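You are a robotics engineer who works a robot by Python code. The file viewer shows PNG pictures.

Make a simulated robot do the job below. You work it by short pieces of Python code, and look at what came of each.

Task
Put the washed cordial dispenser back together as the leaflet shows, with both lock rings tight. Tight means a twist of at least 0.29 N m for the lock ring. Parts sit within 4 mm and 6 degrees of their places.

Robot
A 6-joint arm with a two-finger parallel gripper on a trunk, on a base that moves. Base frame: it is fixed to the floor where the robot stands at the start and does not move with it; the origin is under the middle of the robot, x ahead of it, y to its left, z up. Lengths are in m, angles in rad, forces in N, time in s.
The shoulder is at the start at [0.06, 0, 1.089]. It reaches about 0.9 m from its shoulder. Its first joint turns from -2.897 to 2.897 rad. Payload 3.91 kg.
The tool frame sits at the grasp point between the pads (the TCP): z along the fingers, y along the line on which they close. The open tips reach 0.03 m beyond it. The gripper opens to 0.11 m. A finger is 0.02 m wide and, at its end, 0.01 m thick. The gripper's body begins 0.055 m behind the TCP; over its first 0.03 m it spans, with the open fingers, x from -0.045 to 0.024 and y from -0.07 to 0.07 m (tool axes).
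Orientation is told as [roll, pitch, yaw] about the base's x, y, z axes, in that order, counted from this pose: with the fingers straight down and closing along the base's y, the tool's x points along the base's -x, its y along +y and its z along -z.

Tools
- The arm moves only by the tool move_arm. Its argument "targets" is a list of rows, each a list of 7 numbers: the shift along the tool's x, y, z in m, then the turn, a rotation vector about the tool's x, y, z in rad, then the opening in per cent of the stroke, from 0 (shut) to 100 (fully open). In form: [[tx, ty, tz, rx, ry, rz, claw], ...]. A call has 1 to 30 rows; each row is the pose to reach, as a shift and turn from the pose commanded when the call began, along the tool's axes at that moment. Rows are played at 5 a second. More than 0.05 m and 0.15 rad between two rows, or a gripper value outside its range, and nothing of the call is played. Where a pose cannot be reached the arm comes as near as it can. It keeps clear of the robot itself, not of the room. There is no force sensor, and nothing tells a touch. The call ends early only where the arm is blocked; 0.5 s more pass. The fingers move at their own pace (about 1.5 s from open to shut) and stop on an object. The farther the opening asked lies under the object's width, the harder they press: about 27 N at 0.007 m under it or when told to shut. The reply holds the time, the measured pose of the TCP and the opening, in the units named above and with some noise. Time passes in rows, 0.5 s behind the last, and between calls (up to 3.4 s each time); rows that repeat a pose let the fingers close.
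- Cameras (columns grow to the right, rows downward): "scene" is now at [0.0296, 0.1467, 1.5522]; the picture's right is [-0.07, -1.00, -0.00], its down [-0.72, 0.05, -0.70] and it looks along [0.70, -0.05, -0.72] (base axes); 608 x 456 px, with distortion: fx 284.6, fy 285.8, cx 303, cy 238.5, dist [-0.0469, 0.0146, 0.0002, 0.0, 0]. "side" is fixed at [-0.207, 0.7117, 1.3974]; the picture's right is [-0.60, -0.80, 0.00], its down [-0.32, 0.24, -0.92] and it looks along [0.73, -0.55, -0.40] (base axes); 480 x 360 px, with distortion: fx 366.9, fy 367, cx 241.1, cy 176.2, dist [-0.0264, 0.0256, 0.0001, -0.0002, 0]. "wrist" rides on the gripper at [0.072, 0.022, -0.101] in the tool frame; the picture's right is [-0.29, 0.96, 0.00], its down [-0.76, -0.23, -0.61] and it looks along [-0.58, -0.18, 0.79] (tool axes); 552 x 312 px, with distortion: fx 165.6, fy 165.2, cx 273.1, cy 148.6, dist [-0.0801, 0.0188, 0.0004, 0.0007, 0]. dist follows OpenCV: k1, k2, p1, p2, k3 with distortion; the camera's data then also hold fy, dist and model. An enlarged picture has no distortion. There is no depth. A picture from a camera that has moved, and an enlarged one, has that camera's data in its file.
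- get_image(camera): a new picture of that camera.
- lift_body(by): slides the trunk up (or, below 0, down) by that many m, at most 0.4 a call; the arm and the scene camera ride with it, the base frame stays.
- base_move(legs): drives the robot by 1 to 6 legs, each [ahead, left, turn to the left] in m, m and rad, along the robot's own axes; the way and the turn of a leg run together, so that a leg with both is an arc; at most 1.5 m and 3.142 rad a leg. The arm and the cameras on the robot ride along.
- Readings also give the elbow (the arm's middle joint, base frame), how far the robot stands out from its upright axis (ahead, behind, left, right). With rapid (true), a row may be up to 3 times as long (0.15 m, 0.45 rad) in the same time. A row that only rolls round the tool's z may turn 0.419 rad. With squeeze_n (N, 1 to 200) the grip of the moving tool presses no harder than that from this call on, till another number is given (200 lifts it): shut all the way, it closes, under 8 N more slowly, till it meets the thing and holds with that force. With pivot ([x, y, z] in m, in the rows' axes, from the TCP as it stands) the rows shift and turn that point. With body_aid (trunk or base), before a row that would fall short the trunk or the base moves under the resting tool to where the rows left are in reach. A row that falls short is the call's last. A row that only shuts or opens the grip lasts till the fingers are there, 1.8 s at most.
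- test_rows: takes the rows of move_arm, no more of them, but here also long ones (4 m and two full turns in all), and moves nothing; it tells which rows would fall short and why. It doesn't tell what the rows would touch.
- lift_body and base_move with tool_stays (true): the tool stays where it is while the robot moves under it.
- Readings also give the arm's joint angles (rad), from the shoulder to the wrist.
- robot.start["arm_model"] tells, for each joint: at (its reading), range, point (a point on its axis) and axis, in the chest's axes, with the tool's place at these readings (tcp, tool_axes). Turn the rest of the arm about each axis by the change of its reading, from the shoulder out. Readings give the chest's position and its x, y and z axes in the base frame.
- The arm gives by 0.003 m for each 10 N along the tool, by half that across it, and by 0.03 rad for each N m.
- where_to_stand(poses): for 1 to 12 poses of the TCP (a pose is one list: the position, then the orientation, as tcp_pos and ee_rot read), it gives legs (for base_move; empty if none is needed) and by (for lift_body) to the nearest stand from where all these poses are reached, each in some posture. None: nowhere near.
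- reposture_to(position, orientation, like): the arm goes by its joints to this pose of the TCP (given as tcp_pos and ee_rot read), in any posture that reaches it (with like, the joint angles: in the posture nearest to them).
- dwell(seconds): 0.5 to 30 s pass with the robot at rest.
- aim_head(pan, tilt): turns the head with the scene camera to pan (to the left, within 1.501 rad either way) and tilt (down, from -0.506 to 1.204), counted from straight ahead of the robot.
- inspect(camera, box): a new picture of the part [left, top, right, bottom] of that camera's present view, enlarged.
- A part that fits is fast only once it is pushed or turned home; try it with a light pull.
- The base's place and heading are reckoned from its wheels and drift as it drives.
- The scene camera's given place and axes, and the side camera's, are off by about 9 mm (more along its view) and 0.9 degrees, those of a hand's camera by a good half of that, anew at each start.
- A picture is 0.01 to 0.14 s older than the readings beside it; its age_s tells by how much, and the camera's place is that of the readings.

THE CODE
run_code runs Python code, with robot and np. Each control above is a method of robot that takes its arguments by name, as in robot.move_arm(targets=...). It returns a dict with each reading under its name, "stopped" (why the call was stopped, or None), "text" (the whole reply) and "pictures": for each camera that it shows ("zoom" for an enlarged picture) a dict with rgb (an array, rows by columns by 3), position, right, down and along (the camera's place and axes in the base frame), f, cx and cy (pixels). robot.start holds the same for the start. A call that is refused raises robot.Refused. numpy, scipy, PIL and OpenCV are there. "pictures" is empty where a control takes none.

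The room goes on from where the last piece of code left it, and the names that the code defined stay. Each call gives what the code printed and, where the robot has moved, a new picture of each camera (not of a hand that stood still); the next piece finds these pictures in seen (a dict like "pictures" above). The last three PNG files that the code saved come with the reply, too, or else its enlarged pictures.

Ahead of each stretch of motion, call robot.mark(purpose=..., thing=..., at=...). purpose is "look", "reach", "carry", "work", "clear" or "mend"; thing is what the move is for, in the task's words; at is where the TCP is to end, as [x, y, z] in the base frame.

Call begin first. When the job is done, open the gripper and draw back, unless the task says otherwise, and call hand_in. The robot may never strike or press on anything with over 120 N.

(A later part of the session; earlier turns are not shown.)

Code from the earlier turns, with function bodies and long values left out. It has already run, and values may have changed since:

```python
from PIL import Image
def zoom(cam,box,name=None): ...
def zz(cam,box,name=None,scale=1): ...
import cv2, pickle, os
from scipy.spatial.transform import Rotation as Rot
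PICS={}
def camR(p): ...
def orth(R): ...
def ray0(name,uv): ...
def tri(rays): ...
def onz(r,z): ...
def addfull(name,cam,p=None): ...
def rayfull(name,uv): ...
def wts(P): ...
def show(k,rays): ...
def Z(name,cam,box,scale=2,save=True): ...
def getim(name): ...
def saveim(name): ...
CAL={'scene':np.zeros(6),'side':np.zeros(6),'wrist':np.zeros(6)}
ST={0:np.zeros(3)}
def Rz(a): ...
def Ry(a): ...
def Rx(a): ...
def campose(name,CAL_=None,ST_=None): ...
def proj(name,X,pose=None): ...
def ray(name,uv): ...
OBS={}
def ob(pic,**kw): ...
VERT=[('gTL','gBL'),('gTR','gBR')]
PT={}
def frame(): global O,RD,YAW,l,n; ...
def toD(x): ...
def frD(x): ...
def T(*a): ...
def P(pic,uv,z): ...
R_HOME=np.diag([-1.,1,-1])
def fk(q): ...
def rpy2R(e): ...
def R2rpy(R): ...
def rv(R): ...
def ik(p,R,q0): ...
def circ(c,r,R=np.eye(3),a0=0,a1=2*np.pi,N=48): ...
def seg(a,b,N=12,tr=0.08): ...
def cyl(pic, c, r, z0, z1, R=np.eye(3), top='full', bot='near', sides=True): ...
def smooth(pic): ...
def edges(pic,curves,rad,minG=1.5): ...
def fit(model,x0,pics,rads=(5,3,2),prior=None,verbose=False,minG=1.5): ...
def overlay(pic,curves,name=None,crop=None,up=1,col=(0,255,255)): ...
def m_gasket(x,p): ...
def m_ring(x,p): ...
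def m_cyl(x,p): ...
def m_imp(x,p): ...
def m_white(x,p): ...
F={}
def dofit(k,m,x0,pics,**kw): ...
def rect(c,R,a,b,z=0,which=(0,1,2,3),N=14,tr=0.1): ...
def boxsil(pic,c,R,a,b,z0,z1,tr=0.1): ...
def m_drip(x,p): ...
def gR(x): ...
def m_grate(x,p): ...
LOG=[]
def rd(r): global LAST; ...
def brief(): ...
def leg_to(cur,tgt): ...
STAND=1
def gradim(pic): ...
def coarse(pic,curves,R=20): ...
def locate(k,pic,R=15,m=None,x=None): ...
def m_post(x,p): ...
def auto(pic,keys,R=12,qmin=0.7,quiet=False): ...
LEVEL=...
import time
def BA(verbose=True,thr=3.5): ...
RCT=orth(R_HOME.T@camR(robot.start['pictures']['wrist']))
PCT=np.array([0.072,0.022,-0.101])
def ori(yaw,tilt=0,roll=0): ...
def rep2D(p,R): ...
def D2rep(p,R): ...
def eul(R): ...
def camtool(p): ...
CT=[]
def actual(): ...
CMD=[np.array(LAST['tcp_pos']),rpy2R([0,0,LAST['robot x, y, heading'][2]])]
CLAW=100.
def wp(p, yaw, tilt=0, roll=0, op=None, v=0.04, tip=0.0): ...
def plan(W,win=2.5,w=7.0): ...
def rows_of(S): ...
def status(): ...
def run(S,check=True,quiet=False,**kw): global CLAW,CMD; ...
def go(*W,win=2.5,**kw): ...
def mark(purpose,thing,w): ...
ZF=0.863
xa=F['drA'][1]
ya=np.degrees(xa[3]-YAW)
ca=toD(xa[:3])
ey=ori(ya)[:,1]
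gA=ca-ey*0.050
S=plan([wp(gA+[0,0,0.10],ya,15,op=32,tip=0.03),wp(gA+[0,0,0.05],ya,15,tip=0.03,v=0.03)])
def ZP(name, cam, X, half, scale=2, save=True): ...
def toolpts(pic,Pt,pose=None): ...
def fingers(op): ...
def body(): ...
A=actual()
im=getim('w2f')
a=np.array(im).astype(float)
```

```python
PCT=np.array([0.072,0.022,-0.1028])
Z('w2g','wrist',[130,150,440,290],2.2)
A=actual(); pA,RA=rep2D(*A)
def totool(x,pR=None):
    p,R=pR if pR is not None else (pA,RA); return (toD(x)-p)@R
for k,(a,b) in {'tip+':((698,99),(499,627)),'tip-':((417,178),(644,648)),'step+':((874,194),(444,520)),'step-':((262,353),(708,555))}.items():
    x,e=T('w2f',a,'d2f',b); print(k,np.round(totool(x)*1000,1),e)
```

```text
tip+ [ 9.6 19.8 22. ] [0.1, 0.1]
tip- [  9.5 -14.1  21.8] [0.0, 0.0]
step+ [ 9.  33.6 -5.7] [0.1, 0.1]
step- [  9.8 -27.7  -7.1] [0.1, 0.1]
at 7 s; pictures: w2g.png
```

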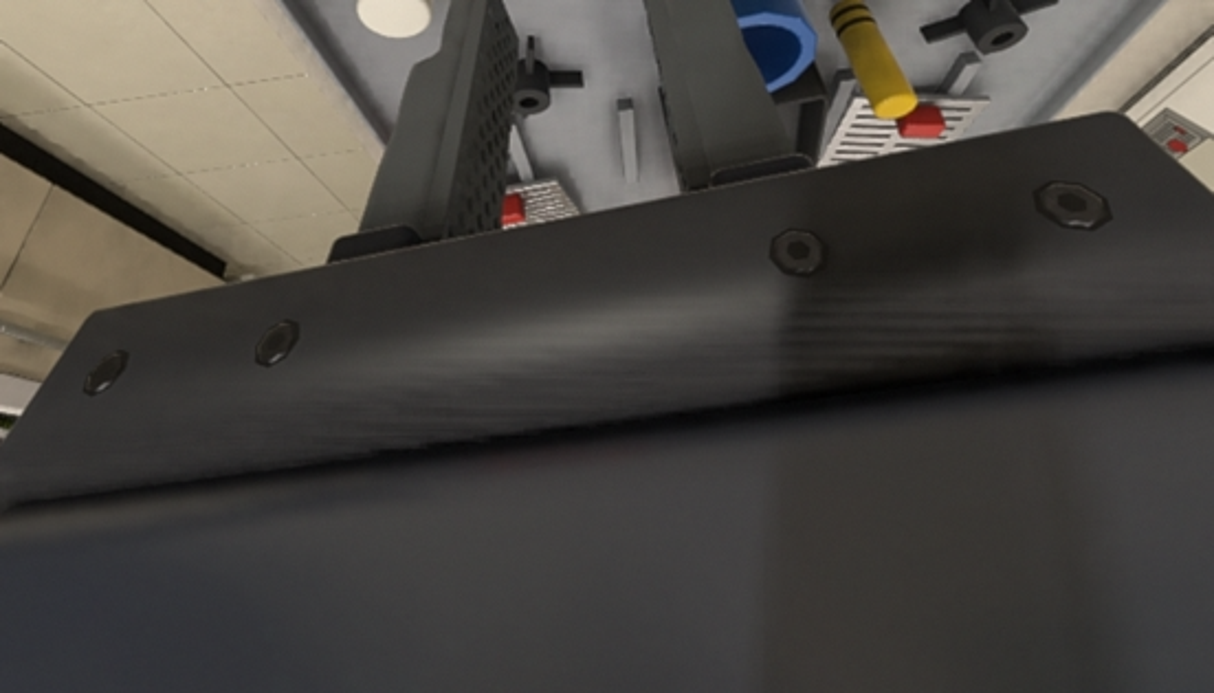

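```python
for k in ['w2','w2b','w2f','w2g']: print(k,PICS[k]['position'],PICS[k]['along'],PICS[k]['age_s'],np.round(1000*rep2D(*camtool(PICS[k]))[0],1))
print('reading',np.round(1000*rep2D(LAST['tcp_pos'],np.eye(3))[0],1),eul(rep2D([0,0,0],rpy2R(LAST['ee_rot']))[1]),'cmd',np.round(1000*rep2D(*CMD)[0],1))
pp,RR,_=fk(np.array(LAST['joint angles'])); Cx=orth(np.array(LAST['chest axes']).T); pf=np.array(LAST['chest position'])+Cx@pp
print('fk',np.round(1000*rep2D(pf,np.eye(3))[0],1),eul(rep2D(pf,Cx@RR)[1]),LAST['chest position'],LAST['robot x, y, heading'],LAST['chest axes'])
for k in ['s1_t','s2']: print(PICS[k]['position'],PICS[k]['right'],PICS[k]['along'])
for k,(a,b) in {'s1':((105,372),(778,356)),'s2':((277,343),(683,344)),'s3':((799,251),(456,316)),'s4':((1072,203),(365,304)),'cornerM':((93,311),(822,391)),'cornerP':((1120,112),(327,329))}.items():
    x,e=T('w2g',a,'d2f',b); print(k,np.round(totool(x,rep2D(*camtool(PICS['w2g'])))*1000,1),e)
```

```text
w2 [ 0.5381 -0.1554  1.0339] [ 0.2074 -0.7588 -0.6175] 0.102 [-424.8 -308.6  953.1]
w2b [ 0.5381 -0.1554  1.0339] [ 0.2074 -0.7588 -0.6175] 0.102 [-424.8 -308.6  953.1]
w2f [ 0.5381 -0.1554  1.0339] [ 0.2074 -0.7588 -0.6175] 0.102 [-424.8 -308.6  953.1]
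w2g [ 0.5381 -0.1554  1.0339] [ 0.2074 -0.7588 -0.6175] 0.102 [-424.8 -308.6  953.1]
reading [-422.4 -308.5  953.3] [-80.2456  14.9542  -0.0573] cmd [-423.6 -307.2  952. ]
fk [-423.6 -307.7  953.8] [-80.2801  14.875   -0.1007] [0.0861, -0.1654, 1.1473] [0.0847, -0.1655, 0.32] [[0.9492, 0.3147, -0.0007], [-0.3147, 0.9492, 0.0], [0.0006, 0.0002, 1.0]]
[ 0.0673 -0.0177  1.6099] [ 0.2522 -0.9677 -0.0003] [ 0.6742  0.1759 -0.7173]
[ 0.0679 -0.017   1.6099] [ 0.252  -0.9677  0.    ] [ 0.674   0.1755 -0.7176]
s1 [ 23.3 -42.7 -71.4] [0.0, 0.0]
s2 [ 23.3 -22.1 -71.4] [0.0, 0.0]
s3 [ 26.6  27.5 -73.3] [0.1, 0.1]
s4 [ 22.3  49.2 -70.6] [0.0, 0.0]
cornerM [ 22.  -52.4 -62.6] [0.4, 0.4]
cornerP [ 22.3  57.9 -62.6] [0.0, 0.0]
at 7 s; pictures: none, as the robot has not moved
```

```python
VIEW={}; TP={}; TOBS=[]; TPRI=[]
def vkey(name):
    p=PICS[name]; return (p['cam'],p['stand'],tuple(np.round(p['position'],4)))
def exp3(w): return cv2.Rodrigues(np.asarray(w,float))[0]
def basepose(name):
    p=PICS[name]
    if 'R0' not in p: p['R0']=orth(camR(p))
    R=p['R0']; o=np.array(p['position'],float)
    if p['cam']!='side':
        v=VIEW.get(vkey(name))
        if v is not None: o=o+v[:3]; R=exp3(v[3:])@R
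        s=ST[p['stand']]; Q=Rz(s[2]); o=Q@o+np.array([s[0],s[1],0]); R=Q@R
    return o,R
def campose(name,*a):
    o,R=basepose(name); e=CAL[PICS[name]['cam']]; return o+R@e[:3],R@exp3(e[3:6])
def toolpose(wname):
    o,R=basepose(wname); Rt=R@RCT.T; return o-Rt@PCT,Rt
def BA(verbose=True,thr=3.5,iters=5,sv=(0.0006,0.0008),ss=(0.0003,0.0004)):
    inlev={k for g in LEVEL for k in g}
    nv=lambda k:len({tuple(np.round(PICS[p]['position'],2)) for p in OBS[k]})
    names=[k for k in OBS if nv(k)>=2 or (k in inlev and k in PT)]
    for k in names:
        if k not in PT: PT[k]=tri([ray(p,uv) for p,uv in OBS[k].items()])[0]
    bypic={}
    for k in names:
        for p,uv in OBS[k].items(): bypic.setdefault(p,[]).append((k,uv))
    for p in list(bypic)+[t[0] for t in TOBS]+[t[3] for t in TOBS]:
        if PICS[p]['cam']!='side': VIEW.setdefault(vkey(p),np.zeros(6))
    blocks=[(CAL,c) for c in CAL]+[(ST,s) for s in ST if s!=0]+[(VIEW,v) for v in VIEW]+[(PT,k) for k in names]+[(TP,k) for k in TP]
    pos={}; N=0
    for d,k in blocks: d[k]=np.array(d[k],float); pos[(id(d),k)]=N; N+=len(d[k])
    def wt(p):
        q=PICS[p]; return q.get('sig',0.6*q['scale'] if q['cam']!='wrist' else 0.8*q['scale'])
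    def dep(p):
        q=PICS[p]; b=[(CAL,q['cam'])]
        if q['cam']!='side':
            b.append((VIEW,vkey(p)))
            if q['stand']!=0: b.append((ST,q['stand']))
        return b
    facs=[]
    for p,v in bypic.items():
        ks=[k for k,_ in v]; uv=np.array([u for _,u in v])
        facs.append((lambda p=p,ks=ks,uv=uv:((proj(p,np.array([PT[k] for k in ks]))-uv)/wt(p)).ravel(),dep(p)+[(PT,k) for k in ks],True,(p,ks)))
    for p,k,uv,w in TOBS:
        def f(p=p,k=k,uv=uv,w=w):
            o,R=toolpose(w); return (proj(p,o+R@TP[k])-np.array(uv))/wt(p)
        b=dep(p); b+=[x for x in dep(w)[1:] if not any(x[0] is y[0] and x[1]==y[1] for y in b)]
        facs.append((f,b+[(TP,k)],True,(p,[k])))
    for c,s in (('scene',[.005,.005,.008,.009,.009,.009]),('side',[.005,.005,.008,.009,.009,.009]),('wrist',[.003,.003,.005,.005,.005,.005])):
        facs.append((lambda c=c,s=s:CAL[c]/np.array(s),[(CAL,c)],False,None))
    for s in ST:
        if s!=0: facs.append((lambda s=s:ST[s]/0.05,[(ST,s)],False,None))
    for v in VIEW: facs.append((lambda v=v:VIEW[v]/np.repeat(sv if v[0]=='wrist' else ss,3),[(VIEW,v)],False,None))
    for g in LEVEL:
        g=[k for k in g if k in names]
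        if len(g)>1: facs.append((lambda g=g:(lambda z:(z-z.mean())/0.0003)(np.array([PT[k][2] for k in g])),[(PT,k) for k in g],False,None))
    for a,b in VERT: facs.append((lambda a=a,b=b:(PT[a][:2]-PT[b][:2])/0.0007,[(PT,a),(PT,b)],False,None))
    for f,ks in TPRI: facs.append((lambda f=f:np.ravel(f()),[(TP,k) for k in ks],False,None))
    h=1e-6
    for it in range(iters):
        Hh=np.eye(N)*1e-2; g=np.zeros(N); chi=0
        for f,bl,rob,_ in facs:
            r=f(); cols=[];J=[]
            for d,k in bl:
                for j in range(len(d[k])):
                    d[k][j]+=h; J.append((f()-r)/h); d[k][j]-=h; cols.append(pos[(id(d),k)]+j)
            J=np.array(J).T; w=1/np.sqrt(1+(r/2)**2) if rob and it>0 else np.ones(len(r))
            Hh[np.ix_(cols,cols)]+=J.T@(J*w[:,None]); g[cols]+=J.T@(w*r); chi+=np.sum(w*r*r)
        dx=-np.linalg.solve(Hh,g)
        for d,k in blocks: i=pos[(id(d),k)]; d[k]+=dx[i:i+len(d[k])]
    sd=np.sqrt(np.diag(np.linalg.inv(Hh)))
    if verbose:
        for c in CAL: i=pos[(id(CAL),c)]; print(c,np.round(CAL[c]*1000,1),'+-',np.round(sd[i:i+6]*1000,1))
        print('stands',{s:np.round(ST[s]*1000,1).tolist() for s in ST if s},'chi',round(chi))
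        for f,bl,rob,info in facs:
            if rob:
                e=f().reshape(-1,2)*wt(info[0])
                for k,ee in zip(info[1],e):
                    if np.linalg.norm(ee)>thr: print('  big',info[0],k,np.round(ee,1))
        print('views',[np.round(1000*VIEW[v],1).tolist() for v in VIEW if v[0]=='wrist'][-4:])
    oy=YAW; frame()
    for k in F:
        if 'm_'+k in PT:
            F[k][1][:3]=PT['m_'+k]
            if k[:2]=='dr': F[k][1][3]+=YAW-oy
for k,(w,a,b,x) in {'s1':('w2g',(105,372),(778,356),[.023,-.046,-.07]),'s2':('w2g',(277,343),(683,344),[.023,-.025,-.07]),'s3':('w2g',(799,251),(457,316),[.023,.025,-.07]),'s4':('w2g',(1072,203),(365,304),[.023,.046,-.07]),'t+':('w2f',(698,99),(499,627),[.01,.017,.025]),'t-':('w2f',(417,178),(644,648),[.01,-.017,.025])}.items():
    TP[k]=np.array(x); TOBS+=[(w,k,a,'w2'),('d2f',k,b,'w2')]
TPRI=[(lambda:[(TP[a][1]+TP[b][1])/0.0002 for a,b in (('s1','s4'),('s2','s3'),('t+','t-'))]+[(TP['t+'][j]-TP['t-'][j])/0.0002 for j in (0,2)]+[(TP['s1'][j]-TP[b][j])/0.0001 for j in (0,2) for b in ('s2','s3','s4')]+[(TP['t+'][0]-0.0095)/0.0007,(TP['t+'][2]-0.028)/0.003],list(TP))]
t=time.time(); BA(); print(time.time()-t,{k:np.round(v*1000,1) for k,v in TP.items()})
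for k in ('gaA','drA','poL'): print(k,np.round(toD(F[k][1][:3])*1000,1))
print(O,np.degrees(YAW),np.round(toD(toolpose('w2')[0])*1000,1),np.round(1000*rep2D(*CMD)[0],1))
```

```text
scene [-0.6  2.1  0.7  0.7 -4.  -5.8] +- [1.6 1.7 2.7 1.3 1.7 1.7]
side [ 5.1  4.8  0.9 -5.5 -3.1  0.8] +- [2.5 2.  4.  0.9 2.  1.2]
wrist [-2.8 -1.2  6.6  2.4  1.1  1.4] +- [0.3 1.3 1.6 1.4 1.8 1.7]
stands {1: [-1.1, 0.8, 5.9]} chi 118
  big w0_t whB [ 2.8 -3. ]
  big w2 m_drA [-2.2  3.3]
views [[-0.4, -0.0, 0.4, -0.2, -0.2, -0.2], [-0.6, 0.4, -0.2, 0.3, 0.6, 0.3], [0.2, -0.0, -0.0, 0.0, -0.1, -0.0], [0.9, -0.2, -0.0, -0.3, 0.2, 0.1]]
0.7103335857391357 {'s1': array([ 23.3, -45.8, -66.6]), 's2': array([ 23.3, -25.1, -66.6]), 's3': array([ 23.3,  25.1, -66.6]), 's4': array([ 23.3,  45.8, -66.5]), 't+': array([ 9.7, 17. , 26.9]), 't-': array([  9.6, -17. ,  26.8])}
gaA [-475.8 -267.   866.4]
drA [-372.1 -305.7  882.6]
poL [   0.3   72.9 1002. ]
[0.865  0.1816 0.    ] 18.967723530077485 [-422.5 -307.5  953.1] [-422.  -305.6  952. ]
at 7 s; pictures: none, as the robot has not moved
```

```python
TIP=float(TP['t+'][2])
def refit(k,pics,rads=(3,2)):
    m,x,_=F[k]; x=fit(m,x,pics,rads=rads); F[k]=(m,x,F[k][2]); print(k,np.round(toD(x[:3])*1000,1),np.round(x[3:]*1000,1),round(fit.q,2)); return x
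xa=refit('drA',['s0_t1','d0_t1','s1_t','w2','d2f']); ya=np.degrees(xa[3]-YAW); ca=toD(xa[:3]); Ra=Rz(np.radians(ya)); print(ya)
for nm,uv,dz in [('rim out',(580,365),0),('ledge in',(606,352),-0.004),('ledge far in',(940,140),-0.004),('ledge far in',(907,360),-0.004),('floor',(912,147),-0.023)]:
    print(nm,np.round(1000*(toD(P('w2',uv,xa[2]+dz))-ca)@Ra,1))
ZF=toD(F['gaA'][1][:3])[2]-0.009; print(ZF,ca)
for k in ['fL1','fL2','fL3','fL4','fR1','fR2','fR3','fR4','gBL','gBR']: print(k,np.round(1000*toD(PT[k]),1))
overlay('w2',F['drA'][0](xa,'w2'),'ov1',crop=(500,50,1050,480),up=1.6)
```

```text
drA [-372.3 -305.6  882.7] [-1069.6    73.6   108.6    24.9] 0.94
-80.24911614427413
rim out [ -4.8 -54.6   0. ]
ledge in [ -3.9 -46.3  -4. ]
ledge far in [-31.9  44.5  -4. ]
ledge far in [31.  45.5 -4. ]
floor [-24.  47. -23.]
0.8574134434213105 [-0.3723 -0.3056  0.8827]
fL1 [-104.6  131.9  872. ]
fL2 [-106.1   14.   872. ]
fL3 [-186.6   14.   872. ]
fL4 [-185.9  131.7  872. ]
fR1 [-104.4  -13.8  872. ]
fR2 [-105.  -131.7  872. ]
fR3 [-186.6 -131.5  872.1]
fR4 [-186.6  -13.8  872.1]
gBL [-90.3 145.6 868.2]
gBR [ -91.  -145.4  867.9]
at 7 s; pictures: ov1.png
```

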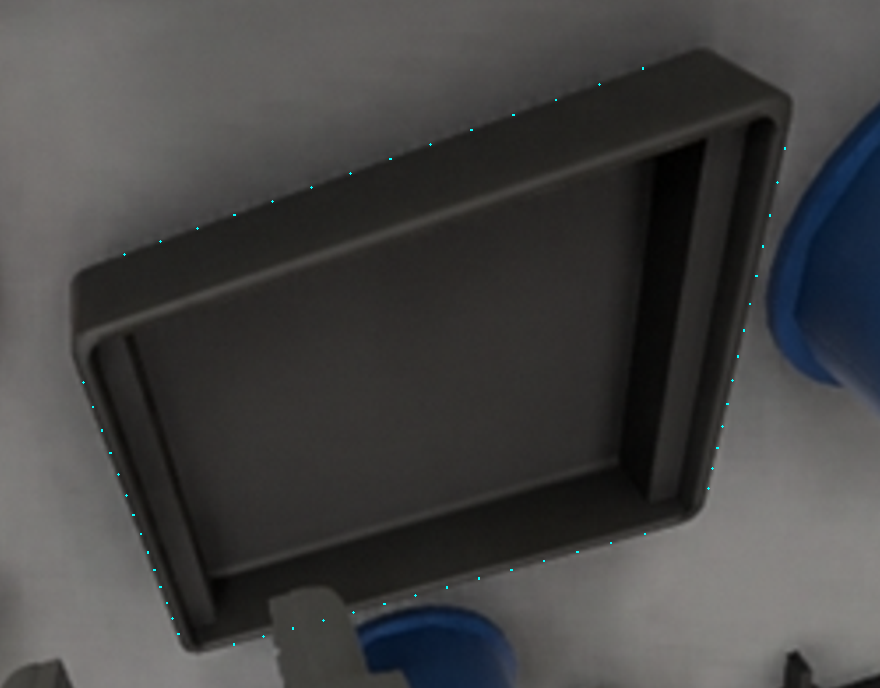

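```python
def sd_box(X,c,h,yaw=0):
    q=np.abs((X-np.asarray(c))@Rz(np.radians(yaw)))-np.asarray(h); return np.linalg.norm(np.maximum(q,0),axis=-1)+np.minimum(q.max(-1),0)
def sd_cyl(X,c,r,z0,z1):
    q=np.stack([np.linalg.norm(X[:,:2]-np.asarray(c)[:2],axis=1)-r,np.abs(X[:,2]-(z0+z1)/2)-(z1-z0)/2],1); return np.linalg.norm(np.maximum(q,0),axis=-1)+np.minimum(q.max(-1),0)
def Dp(k): return toD(F[k][1][:3])
OB={}
def setup_obs():
    zh=Dp('poL')[2]
    OB['table']=lambda X:sd_box(X,[-0.22,-0.3,ZF-0.02],[0.33,1.0,0.02])
    OB['housing']=lambda X:sd_box(X,[-0.009,0,(zh+0.85)/2],[0.082,0.148,(zh-0.85)/2])
    OB['plate']=lambda X:sd_box(X,[-0.06,0,0.86],[0.138,0.148,0.007])
    OB['rails']=lambda X:np.minimum(sd_box(X,[-0.074,0,zh],[0.008,0.142,0.010]),sd_box(X,[0.055,0,zh],[0.008,0.142,0.010]))
    OB['ears']=lambda X:np.min([sd_box(X,[u,v,zh],[0.008,w,0.021]) for u in (-0.074,0.055) for v,w in ((0.14,.002),(-0.14,.002),(0,.007))],0)
    OB['posts']=lambda X:np.min([np.minimum(sd_cyl(X,[0,v],0.0197,zh,zh+0.056),sd_cyl(X,[0,v],0.0036,zh,zh+0.084)) for v in (.0728,-.0728)],0)
    OB['wall']=lambda X:0.098-X[:,0]
    OB['leaflet']=lambda X:np.maximum(np.maximum(np.abs(X[:,1]+0.42)-0.21,X[:,2]-1.13),(-0.135-X[:,0])*0.94+(X[:,2]-ZF)*0.34)
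    OB['trayrim']=lambda X:np.maximum(np.abs(sd_box(X*[1,1,0],[-0.351,-0.438,0],[0.175,0.209,1],0.9)+0.001)-0.002,X[:,2]-(ZF+0.012))
    for k,r in dict(ga=.0285,ri=.0275,pi=.0075,im=.024,wh=.012,re=.017).items():
        for s in 'AB': OB[k+s]=lambda X,k=k+s,r=r:sd_cyl(X,Dp(k),r,ZF,Dp(k)[2])
    for k in ('drA','drB'): OB[k]=lambda X,k=k:sd_box(X,Dp(k)-[0,0,.0125],[.0365,.054,.0125],np.degrees(F[k][1][3]-YAW))
    OB['grA']=lambda X:sd_box(X,[-0.257,-0.534,ZF+.012],[.034,.051,.012],-2)
    OB['grB']=lambda X:sd_box(X,[-0.471,-0.572,ZF+.012],[.034,.051,.014],8)
    OB['bowlR']=lambda X:sd_box(X,[-0.319,0.315,ZF+.052],[.086,.066,.052],1.8)
    OB['bowlL']=lambda X:sd_box(X,[-0.314,0.487,ZF+.052],[.086,.066,.052],1.8)
setup_obs()
def boxpts(lo,hi,st=0.006):
    g=[np.linspace(a,b,max(2,int(np.ceil((b-a)/st))+1)) for a,b in zip(lo,hi)]; X=np.stack(np.meshgrid(*g),-1).reshape(-1,3)
    return X[np.any((np.abs(X-lo)<1e-9)|(np.abs(X-hi)<1e-9),1)]
def cylpts(r,z0,z1,N=24,st=0.008): return np.concatenate([circ([0,0,z],r,N=N) for z in np.linspace(z0,z1,max(2,int((z1-z0)/st)+1))])
def handpts(op):
    H={}; z0=TIP
    H['fing']=np.concatenate([boxpts([-.01,op/2,z0-.028],[.01,op/2+.010,z0],0.004),boxpts([-.011,op/2,z0-.085],[.011,op/2+.0145,z0-.028])]); H['fing']=np.concatenate([H['fing'],H['fing']*[1,-1,1]])
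    H['body']=np.concatenate([boxpts([-.045,-.056,z0-.135],[.024,.056,z0-.085]),cylpts(.04,-.17,-.10),cylpts(.055,-.25,-.17)])
    H['cam']=boxpts([-.016,-.014,-.026],[.016,.014,.002])@RCT.T+PCT+RCT@CAL['wrist'][:3]
    return H
def clear(S,held=None,skip=(),op=None,show=0.02):
    best={}
    p,R=rep2D(*CMD); e=eul(R); e[0]+=360*np.round((plan.yaw-e[0])/360); prev=np.concatenate([p,e])
    for i,(k,cl) in enumerate(S):
        H=handpts(op if op is not None else cl*0.0011)
        if held is not None: H['held']=held
        for f in (0.5,1):
            kk=prev*(1-f)+k*f; R=ori(*kk[3:])
            for hn,X in H.items():
                W=kk[:3]+X@R.T
                for on,sd in OB.items():
                    if on in skip or (hn,on) in skip: continue
                    d=sd(W).min()
                    if d<best.get((hn,on),(9,))[0]: best[(hn,on)]=(d,i)
        prev=k
    print('rows',len(S),'near:',{f'{a}-{b}':(round(d*1000,1),i) for (a,b),(d,i) in best.items() if d<show})
    return min(d for d,i in best.values())
BIAS=np.array([-0.5,-1.5,1.0])*1e-3
def wp(p,yaw,tilt=0,roll=0,op=None,v=0.04,tip=0.0,w=7.0):
    return dict(p=np.array(p,float)-ori(yaw,tilt,roll)[:,2]*tip-BIAS,e=np.array([yaw,tilt,roll],float),op=op,v=v,w=w)
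def status():
    pa,Ra=actual(); CT.append((pa,Ra,LAST['tcp_pos'],LAST['ee_rot']))
    p,R=rep2D(pa,Ra); pc,Rc=rep2D(*CMD); pr=rep2D(LAST['tcp_pos'],Ra)[0]
    print('t',LAST['time_s'],'stop',LAST['stopped'],'tipD',np.round((p+R[:,2]*TIP)*1000,1),'eul',np.round(eul(R),2),'cam-cmd',np.round((p-pc)*1000,1),'read-cmd',np.round((pr-pc)*1000,1),'deg',np.round(np.degrees(rv(R@Rc.T)),2),'open',LAST['opening'],'q',LAST['joint angles'],'trunk',LAST['trunk travel left (down, up)'][1])
    return p,R
def grip(op,**kw):
    global CLAW
    CLAW=op/110*100; r=rd(robot.move_arm(targets=[[0,0,0,0,0,0,float(CLAW)]],**kw)); return status()
gA=ca-ori(ya)[:,1]*0.0501; gA[2]=ZF+0.012
S=plan([wp(gA,ya,15,tip=TIP,v=0.02)]); clear(S,skip=('drA',)); run(S)
pg,Rg=grip(0)
def drip_held(c,y,pg,Rg): return ((boxpts([-.0365,-.054,-.025],[.0365,.054,0],0.012)@Rz(np.radians(y)).T+c)-pg)@Rg
held=drip_held(ca,ya,pg,Rg)
ZP_=0.8668
tL=np.array([-0.1456,0.0728-0.0501,ZP_+0.012])
S=plan([wp(gA+[0,0,0.075],ya,15,tip=TIP,v=0.03),wp([-0.19,0.0,0.945],0,15,tip=TIP),wp(tL+[0,0,0.04],0,15,tip=TIP,v=0.03),wp(tL+[0,0,0.016],0,15,tip=TIP,v=0.015)])
d=clear(S,held,skip=('drA',('held','table')),op=0.008)
if 0.004<LAST['opening']<0.011 and d>0.003:
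    mark('carry','drip tray',wp(tL,0,15,tip=TIP)); run(S)
    Z('w3','wrist',[200,0,500,190],2.2); ZP('d3','side',[-0.145,0.05,0.90],48,2.5); ZP('s3','scene',[-0.145,0.05,0.89],51)
```

```text
rows 6 near: {'fing-table': (np.float64(8.4), 5), 'fing-gaA': (np.float64(19.7), 5)}
t 8.8 stop None tipD [-421.3 -313.9  869.3] eul [-80.26  14.82  -0.11] cam-cmd [-0.  -1.4  0.9] read-cmd [-0.4 -0.9  1.8] deg [ 0.16  0.14 -0.04] open 0.0323 q [0.461, 0.883, 0.0, 1.747, -0.545, 0.412, 1.426] trunk 0.003
t 9.6 stop None tipD [-420.9 -314.2  868.5] eul [-80.17  14.87  -0.11] cam-cmd [ 0.4 -1.6  0.1] read-cmd [-0.1 -0.2  0.3] deg [0.11 0.13 0.05] open 0.0081 q [0.461, 0.881, 0.0, 1.744, -0.541, 0.415, 1.422] trunk 0.003
rows 20 near: {'fing-table': (np.float64(11.6), 0), 'held-housing': (np.float64(17.7), 19), 'held-plate': (np.float64(15.9), 19), 'held-gaA': (np.float64(16.5), 0), 'held-riA': (np.float64(19.6), 2)}
t 14.4 stop None tipD [-143.6   25.   893.8] eul [-0.05 15.   -0.14] cam-cmd [ 1.5  0.9 -0. ] read-cmd [0.  0.2 0.1] deg [-0.14 -0.   -0.09] open 0.0081 q [-0.173, 1.159, 0.0, 0.96, -0.066, 0.764, 0.213] trunk 0.003
at 14 s; pictures: scene, wrist, side, w3.png, d3.png, s3.png
```

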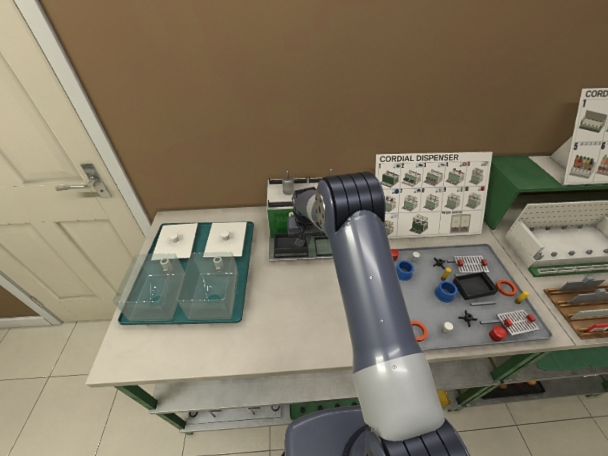

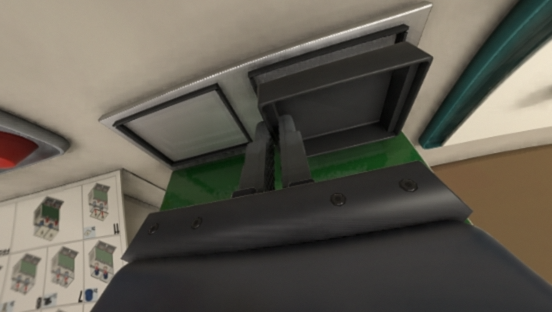

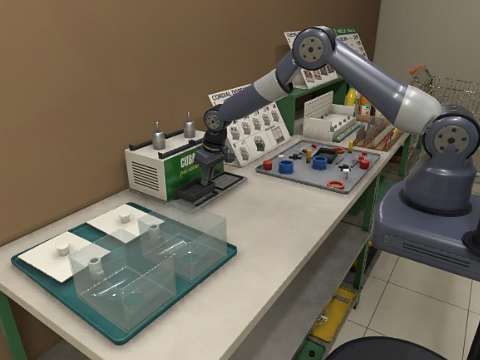

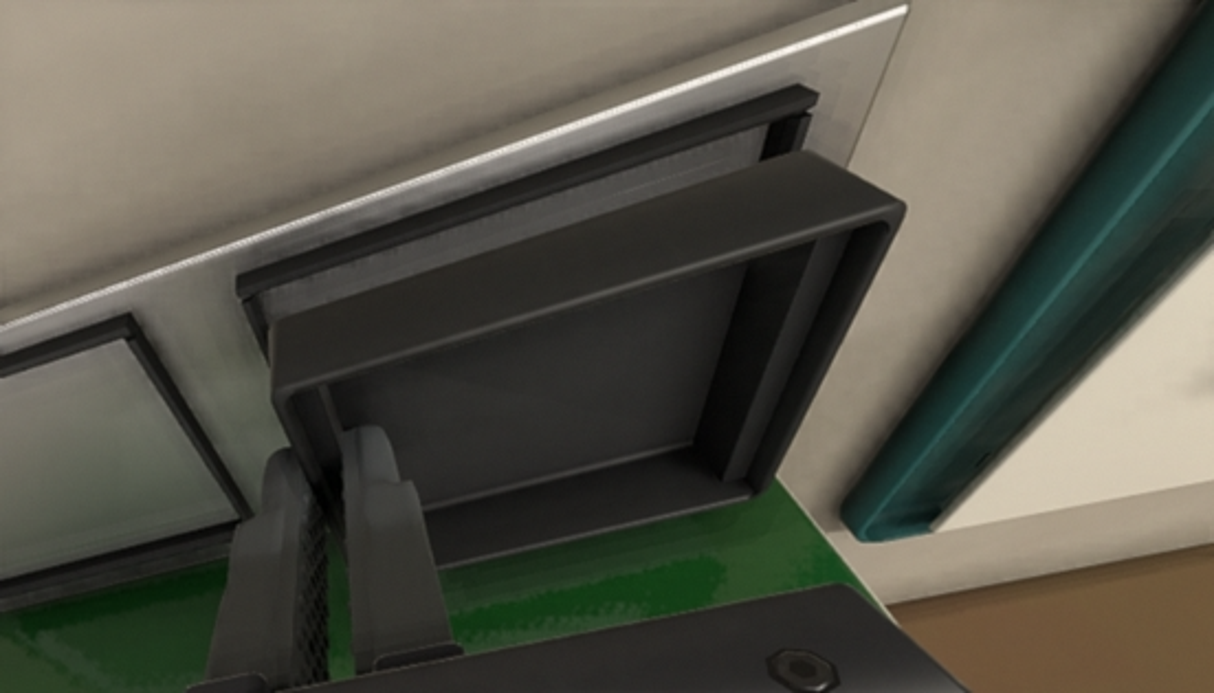

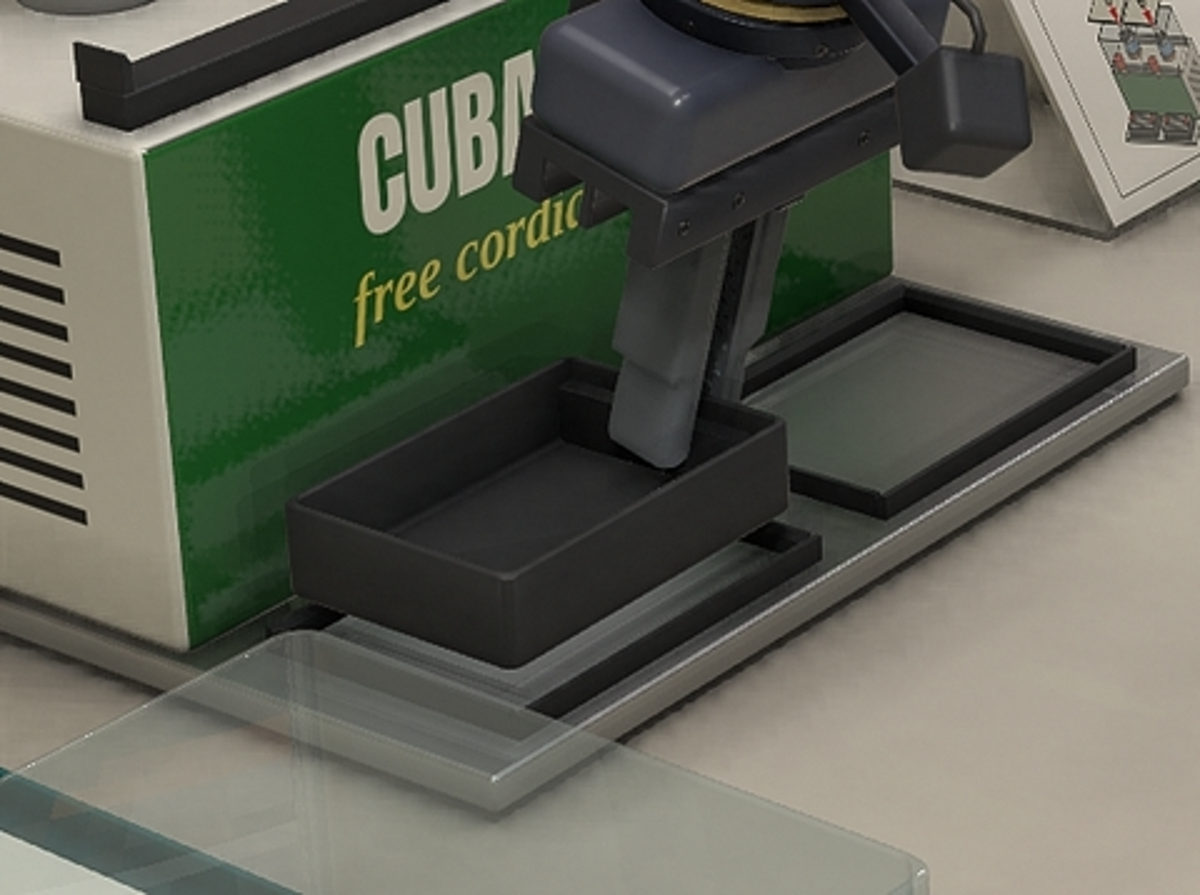

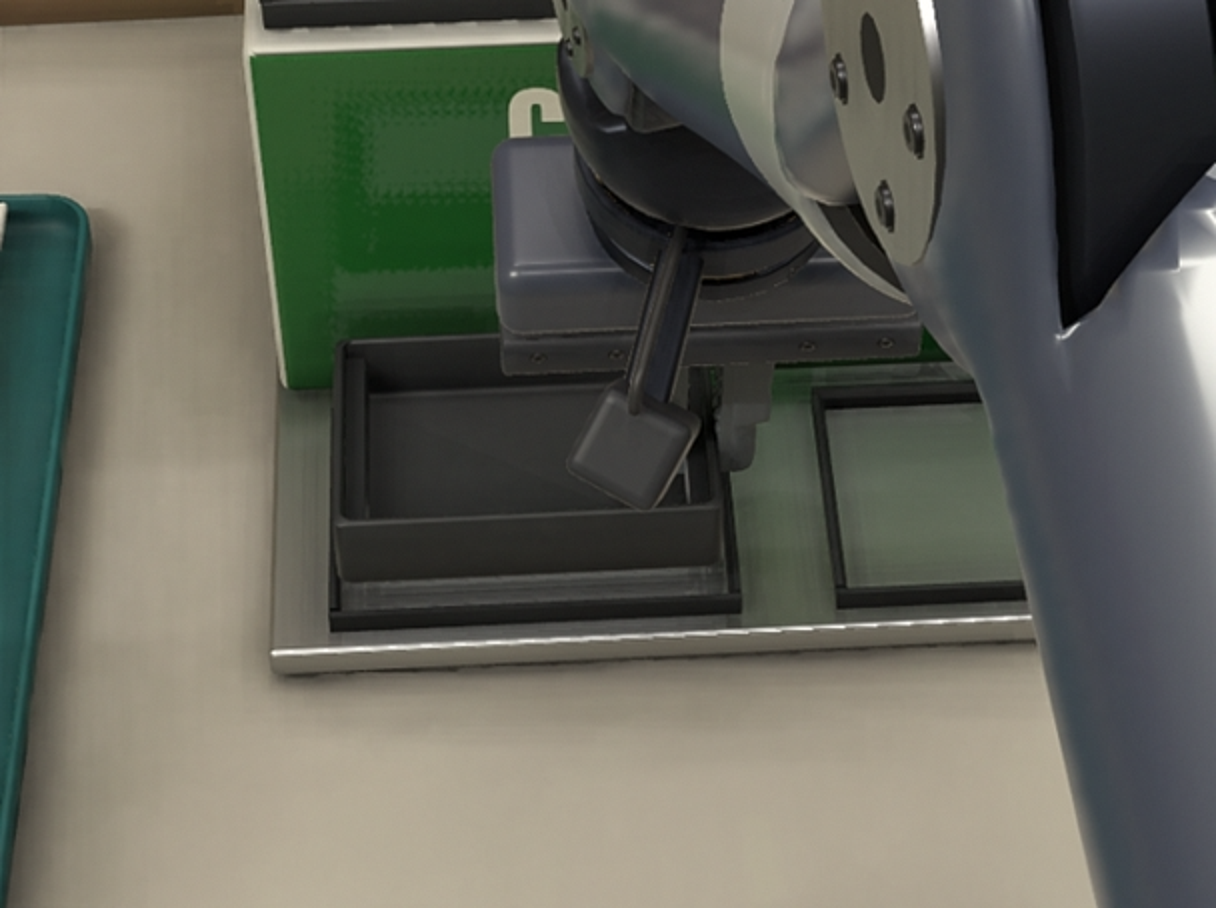

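```python
def m_frame(x,p):
    c=np.array([x[0],x[1],0]);R=Rz(x[3]); a,b,t,h=x[4:8]; vis=boxsil(p,c,R,a,b,0,0); d=R.T@(campose(p)[0]-c)
    ivis=[d[0]<a/2-t,d[1]>-b/2+t,d[0]>-a/2+t,d[1]<b/2-t]
    C=[]
    for i in range(4):
        C+=rect(c,R,a,b,x[2]-(h if vis[i] else 0),[i]); C+=rect(c,R,a-2*t,b-2*t,x[2]-(h if ivis[i] else 0),[i])
    return C
for k,v in (('frL',0.0728),('frR',-0.0728)):
    dofit(k,m_frame,[*frD([-0.1456,v,0.872]),YAW,.0815,.1177,.003,.006],['s0_plate','s1_top','d0_plate'],rads=(2,1.5))
    print(np.degrees(F[k][1][3]-YAW))
    for p in ['s0_plate','s1_top','d0_plate']: auto(p,[k],R=0,quiet=True)
LEVEL.append(['m_frL','m_frR'])
ob('d3',gTL=(145,153),gBL=(190,650),gBR=(891,273),r1=(126,130),fL3=(821,537),fR2=(898,278),fR3=(1136,347),fR4=(884,499))
ob('s3',gTL=(251,55),gBL=(287,389),r1=(265,27),fL3=(740,597),fL4=(330,614),fR1=(811,389),fR4=(836,592))
ob('w3',gBL=(778,474))
for k,uv in dict(s4=(684,227),s3=(739,200),s2=(863,137)).items(): TOBS.append(('d3',k,uv,'w3'))
for k,uv in dict(s4=(538,357),s3=(616,354),s2=(808,346),s1=(885,343)).items(): TOBS.append(('s3',k,uv,'w3'))
Z('w3b','wrist',[90,40,300,190],2.2,save=False); auto('w3b',['frR'],R=8); auto('d3',['frR'],R=3)
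BA(); TIP=float(TP['t+'][2]); print(TIP,[np.round(1000*Dp(k),1) for k in ('frL','frR')])
def pose6(x): return Rz(x[3])@Ry(x[4])@Rx(x[5])
def m_drip6(x,p):
    c=x[:3];R=pose6(x); a,b,h=.0733,.1083,.025; vis=boxsil(p,c,R,a,b,0,0)
    C=rect(c,R,a,b,0,[i for i in range(4) if not vis[i]])+rect(c,R,a,b,-h,[i for i in range(4) if vis[i]])
    return C+rect(c,R,a-.001,b-.001,0,[i for i in range(4) if vis[i]])
pt,Rt=toolpose('w3'); c0=pt+Rt@((ca-pg)@Rg)
x=fit(m_drip6,[*c0,YAW,0,0],['w3','d3','s3'],rads=(5,3,2)); print('tray',np.round(1000*toD(x[:3]),1),np.degrees(x[3:]-[YAW,0,0]),fit.q,'pred',np.round(1000*toD(c0),1))
print('tool',np.round(1000*toD(pt),1),'cmd',np.round(1000*rep2D(*CMD)[0],1))
overlay('w3',m_drip6(x,'w3')+m_frame(F['frL'][1],'w3'),'ov1',crop=(200,50,950,600),up=1.3)
overlay('d3',m_drip6(x,'d3')+m_frame(F['frL'][1],'d3')+m_frame(F['frR'][1],'d3'),'ov2',crop=(240,250,1200,750),up=1.2)
```

```text
frL [-145.5   73.1  871.3] [329.7  83.1 118.4   3.4   5.7] 0.99
-0.07932619509546758
frR [-145.6  -72.6  871.2] [331.   83.3 118.5   3.3   5.6] 0.91
-0.0038304458720609396
w3b [('frR', [11.3, 3.5], 0.62)]
d3 [('frR', [0.2, -0.0], 0.79)]
scene [-1.1  1.8 -2.6  1.  -5.  -6.1] +- [1.2 1.6 1.6 1.2 1.3 1.2]
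side [ 4.5  4.4 -3.7 -5.6 -3.7  0.8] +- [1.8 1.9 1.9 0.9 1.5 0.9]
wrist [-2.9 -0.9  5.4  2.3  0.9  0.8] +- [0.2 1.3 1.3 1.3 1.4 1.3]
stands {1: [-0.8, 0.3, 6.1]} chi 240
  big d3 fR2 [3.7 5.7]
  big w3 gBL [-35.6 -41.7]
  big w0_t whB [ 2.8 -3. ]
  big w2 m_drA [-2.1  3.4]
views [[-0.6, 0.6, -0.1, 0.5, 0.5, 0.3], [0.2, -0.1, 0.1, 0.0, -0.2, -0.0], [1.0, -0.1, -0.3, -0.2, 0.0, 0.2], [-0.2, -0.2, -0.0, -0.5, 0.2, -0.2]]
0.026259467726999903 [array([-145.9,   73.4,  871.4]), array([-146.1,  -72.7,  871.3])]
Traceback (most recent call last):
  File "code34", line 27, in <module>
    x=fit(m_drip6,[*c0,YAW,0,0],['w3','d3','s3'],rads=(5,3,2)); print('tray',np.round(1000*toD(x[:3]),1),np.degrees(x[3:]-[YAW,0,0]),fit.q,'pred',np.round(1000*toD(c0),1))
  File "code20", line 47, in fit
    sol=least_squares(res,x,loss='cauchy',f_scale=0.7,x_scale=0.001,diff_step=None); x=sol.x
  File "code20", line 44, in res
    r.append(G*np.sum((uv-U)*Nn,1))
                       ~~^~
ValueError: operands could not be broadcast together with shapes (56,2) (70,2)
at 14 s; pictures: 104_zoom.png
```

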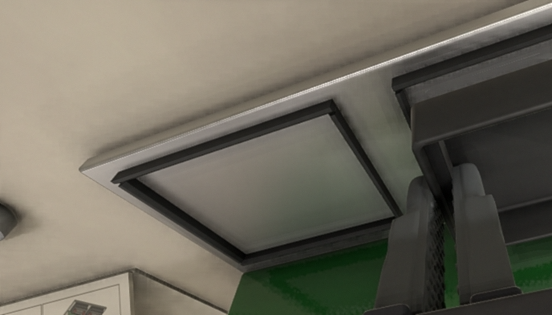

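```python
del OBS['gBL']['w3']; del OBS['fR2']['d3']
BA(); TIP=float(TP['t+'][2])
def m_drip6(x,p):
    c=x[:3];R=pose6(x); a,b,h=.0733,.1083,.025; vis=boxsil(p,c,R,a,b,0,0)
    return [rect(c,R,a,b,-h if vis[i] else 0,[i])[0] for i in range(4)]+rect(c,R,a-.0005,b-.0005,0)
pt,Rt=toolpose('w3'); c0=pt+Rt@((ca-pg)@Rg)
x=fit(m_drip6,[*c0,YAW,0,0],['w3','d3','s3'],rads=(5,3,2)); print('tray',np.round(1000*toD(x[:3]),1),np.degrees(x[3:]-[YAW,0,0]),fit.q,'pred',np.round(1000*toD(c0),1))
print('tool',np.round(1000*toD(pt),1),'cmd',np.round(1000*rep2D(*CMD)[0],1),[np.round(1000*Dp(k),1) for k in ('frL','frR')])
overlay('w3',m_drip6(x,'w3')+m_frame(F['frL'][1],'w3')+m_frame(F['frR'][1],'w3'),'ov1',crop=(0,50,950,600),up=1.25)
overlay('d3',m_drip6(x,'d3')+m_frame(F['frL'][1],'d3')+m_frame(F['frR'][1],'d3'),'ov2',crop=(240,250,1200,750),up=1.2)
overlay('w3b',m_frame(F['frR'][1],'w3b'),'ov3')
```

```text
scene [-1.9  1.4 -1.7  0.5 -4.  -6. ] +- [1.2 1.6 1.6 1.2 1.3 1.2]
side [ 3.7  4.8 -2.8 -5.4 -3.1  0.7] +- [1.8 1.9 1.9 0.9 1.5 0.9]
wrist [-3.  -1.1  5.5  1.8  1.2  1.4] +- [0.2 1.3 1.3 1.3 1.4 1.3]
stands {1: [-0.7, 0.4, 6.0]} chi 134
  big w0_t whB [ 2.8 -2.9]
  big w2 m_drA [-2.1  3.4]
views [[-0.6, 0.5, -0.1, 0.3, 0.6, 0.3], [0.2, -0.1, -0.0, -0.0, -0.1, -0.0], [1.1, -0.1, -0.3, -0.2, 0.3, 0.1], [-0.2, -0.1, 0.1, 0.1, 0.0, -0.1]]
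tray [-145.9   73.3  906.5] [0.5491 0.4443 0.7769] 0.7015384615384616 pred [-145.4   72.9  908. ]
tool [-152.3   23.6  919.8] cmd [-153.5   22.8  919.7] [array([-145.9,   73.3,  871.1]), array([-146.1,  -72.8,  871.1])]
at 14 s; pictures: ov1.png, ov2.png, ov3.png
```

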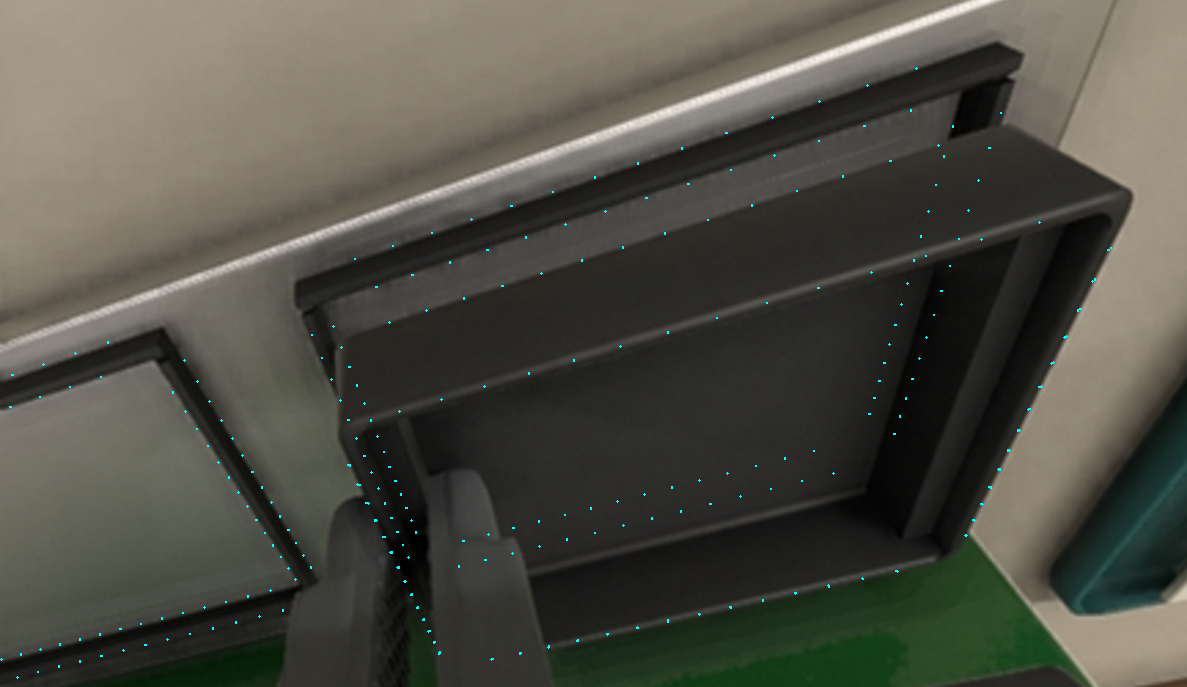

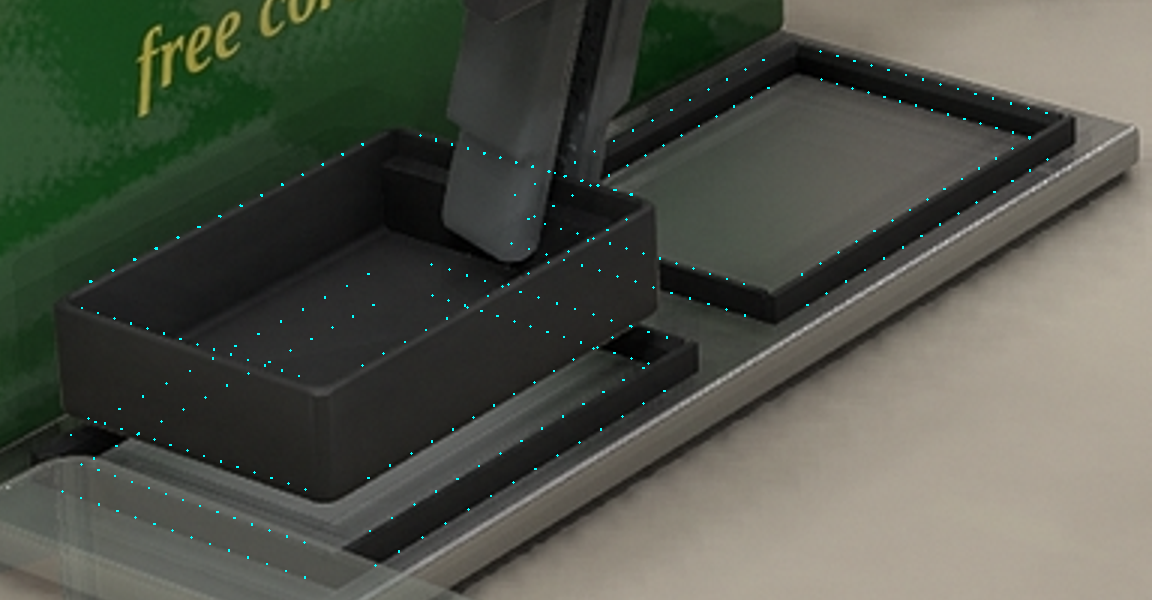

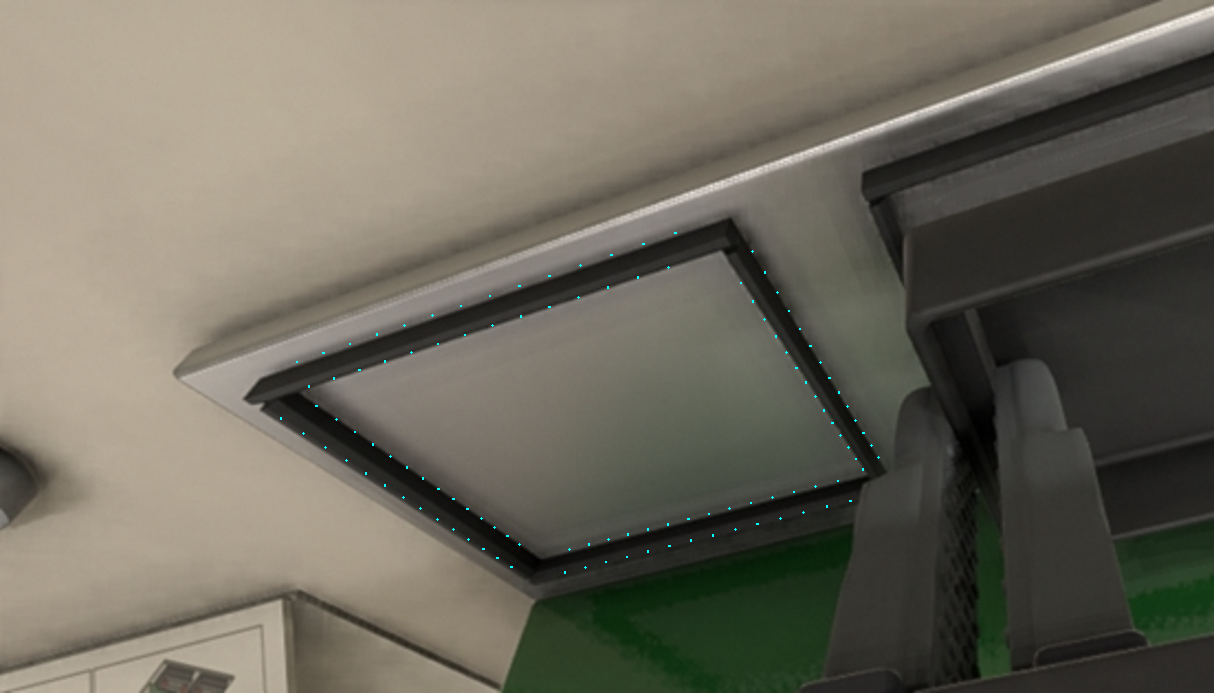

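```python
def cur():
    p,R=rep2D(*CMD); e=eul(R); e[0]+=360*np.round((plan.yaw-e[0])/360); return p,e
def rel(dp,de=(0,0,0),op=None,v=0.02,tip=None,w=7.0):
    # shift of the tip point, in mm, in the dispenser frame; de in degrees
    tip=TIP if tip is None else tip
    p,e=cur(); t=p+ori(*e)[:,2]*tip+np.array(dp)*1e-3; e=e+np.array(de,float)
    return dict(p=t-ori(*e)[:,2]*tip,e=e,op=op,v=v,w=w)
go(rel([-0.2,0,-17.0],(-0.4,0,0),v=0.006),win=1.5)
ZP('d4','side',[-0.145,0.05,0.90],48,2.5,save=False); ZP('s4','scene',[-0.145,0.05,0.89],51,save=False); Z('w4','wrist',[200,0,500,190],2.2,save=False)
x=fit(m_drip6,[*frD([-0.146,0.0733,0.8912]),YAW,0,0],['w4','d4','s4'],rads=(4,3,2)); print('tray',np.round(1000*toD(x[:3]),1),np.degrees(x[3:]-[YAW,0,0]),fit.q)
overlay('d4',m_drip6(x,'d4'),'ov2',crop=(240,250,1200,820),up=1)
```

```text
t 15.8 stop None tipD [-145.8   23.   879.4] eul [-0.37 14.82  0.12] cam-cmd [1.1 0.1 2.1] read-cmd [1.2 0.6 1.3] deg [0.12 0.18 0.08] open 0.0081 q [-0.171, 1.189, 0.0, 0.951, -0.063, 0.745, 0.213] trunk 0.003
tray [-146.1   73.   892.1] [0.2488 0.4398 0.3544] 0.7324414715719063
at 16 s; pictures: scene, wrist, side, ov2.png
```

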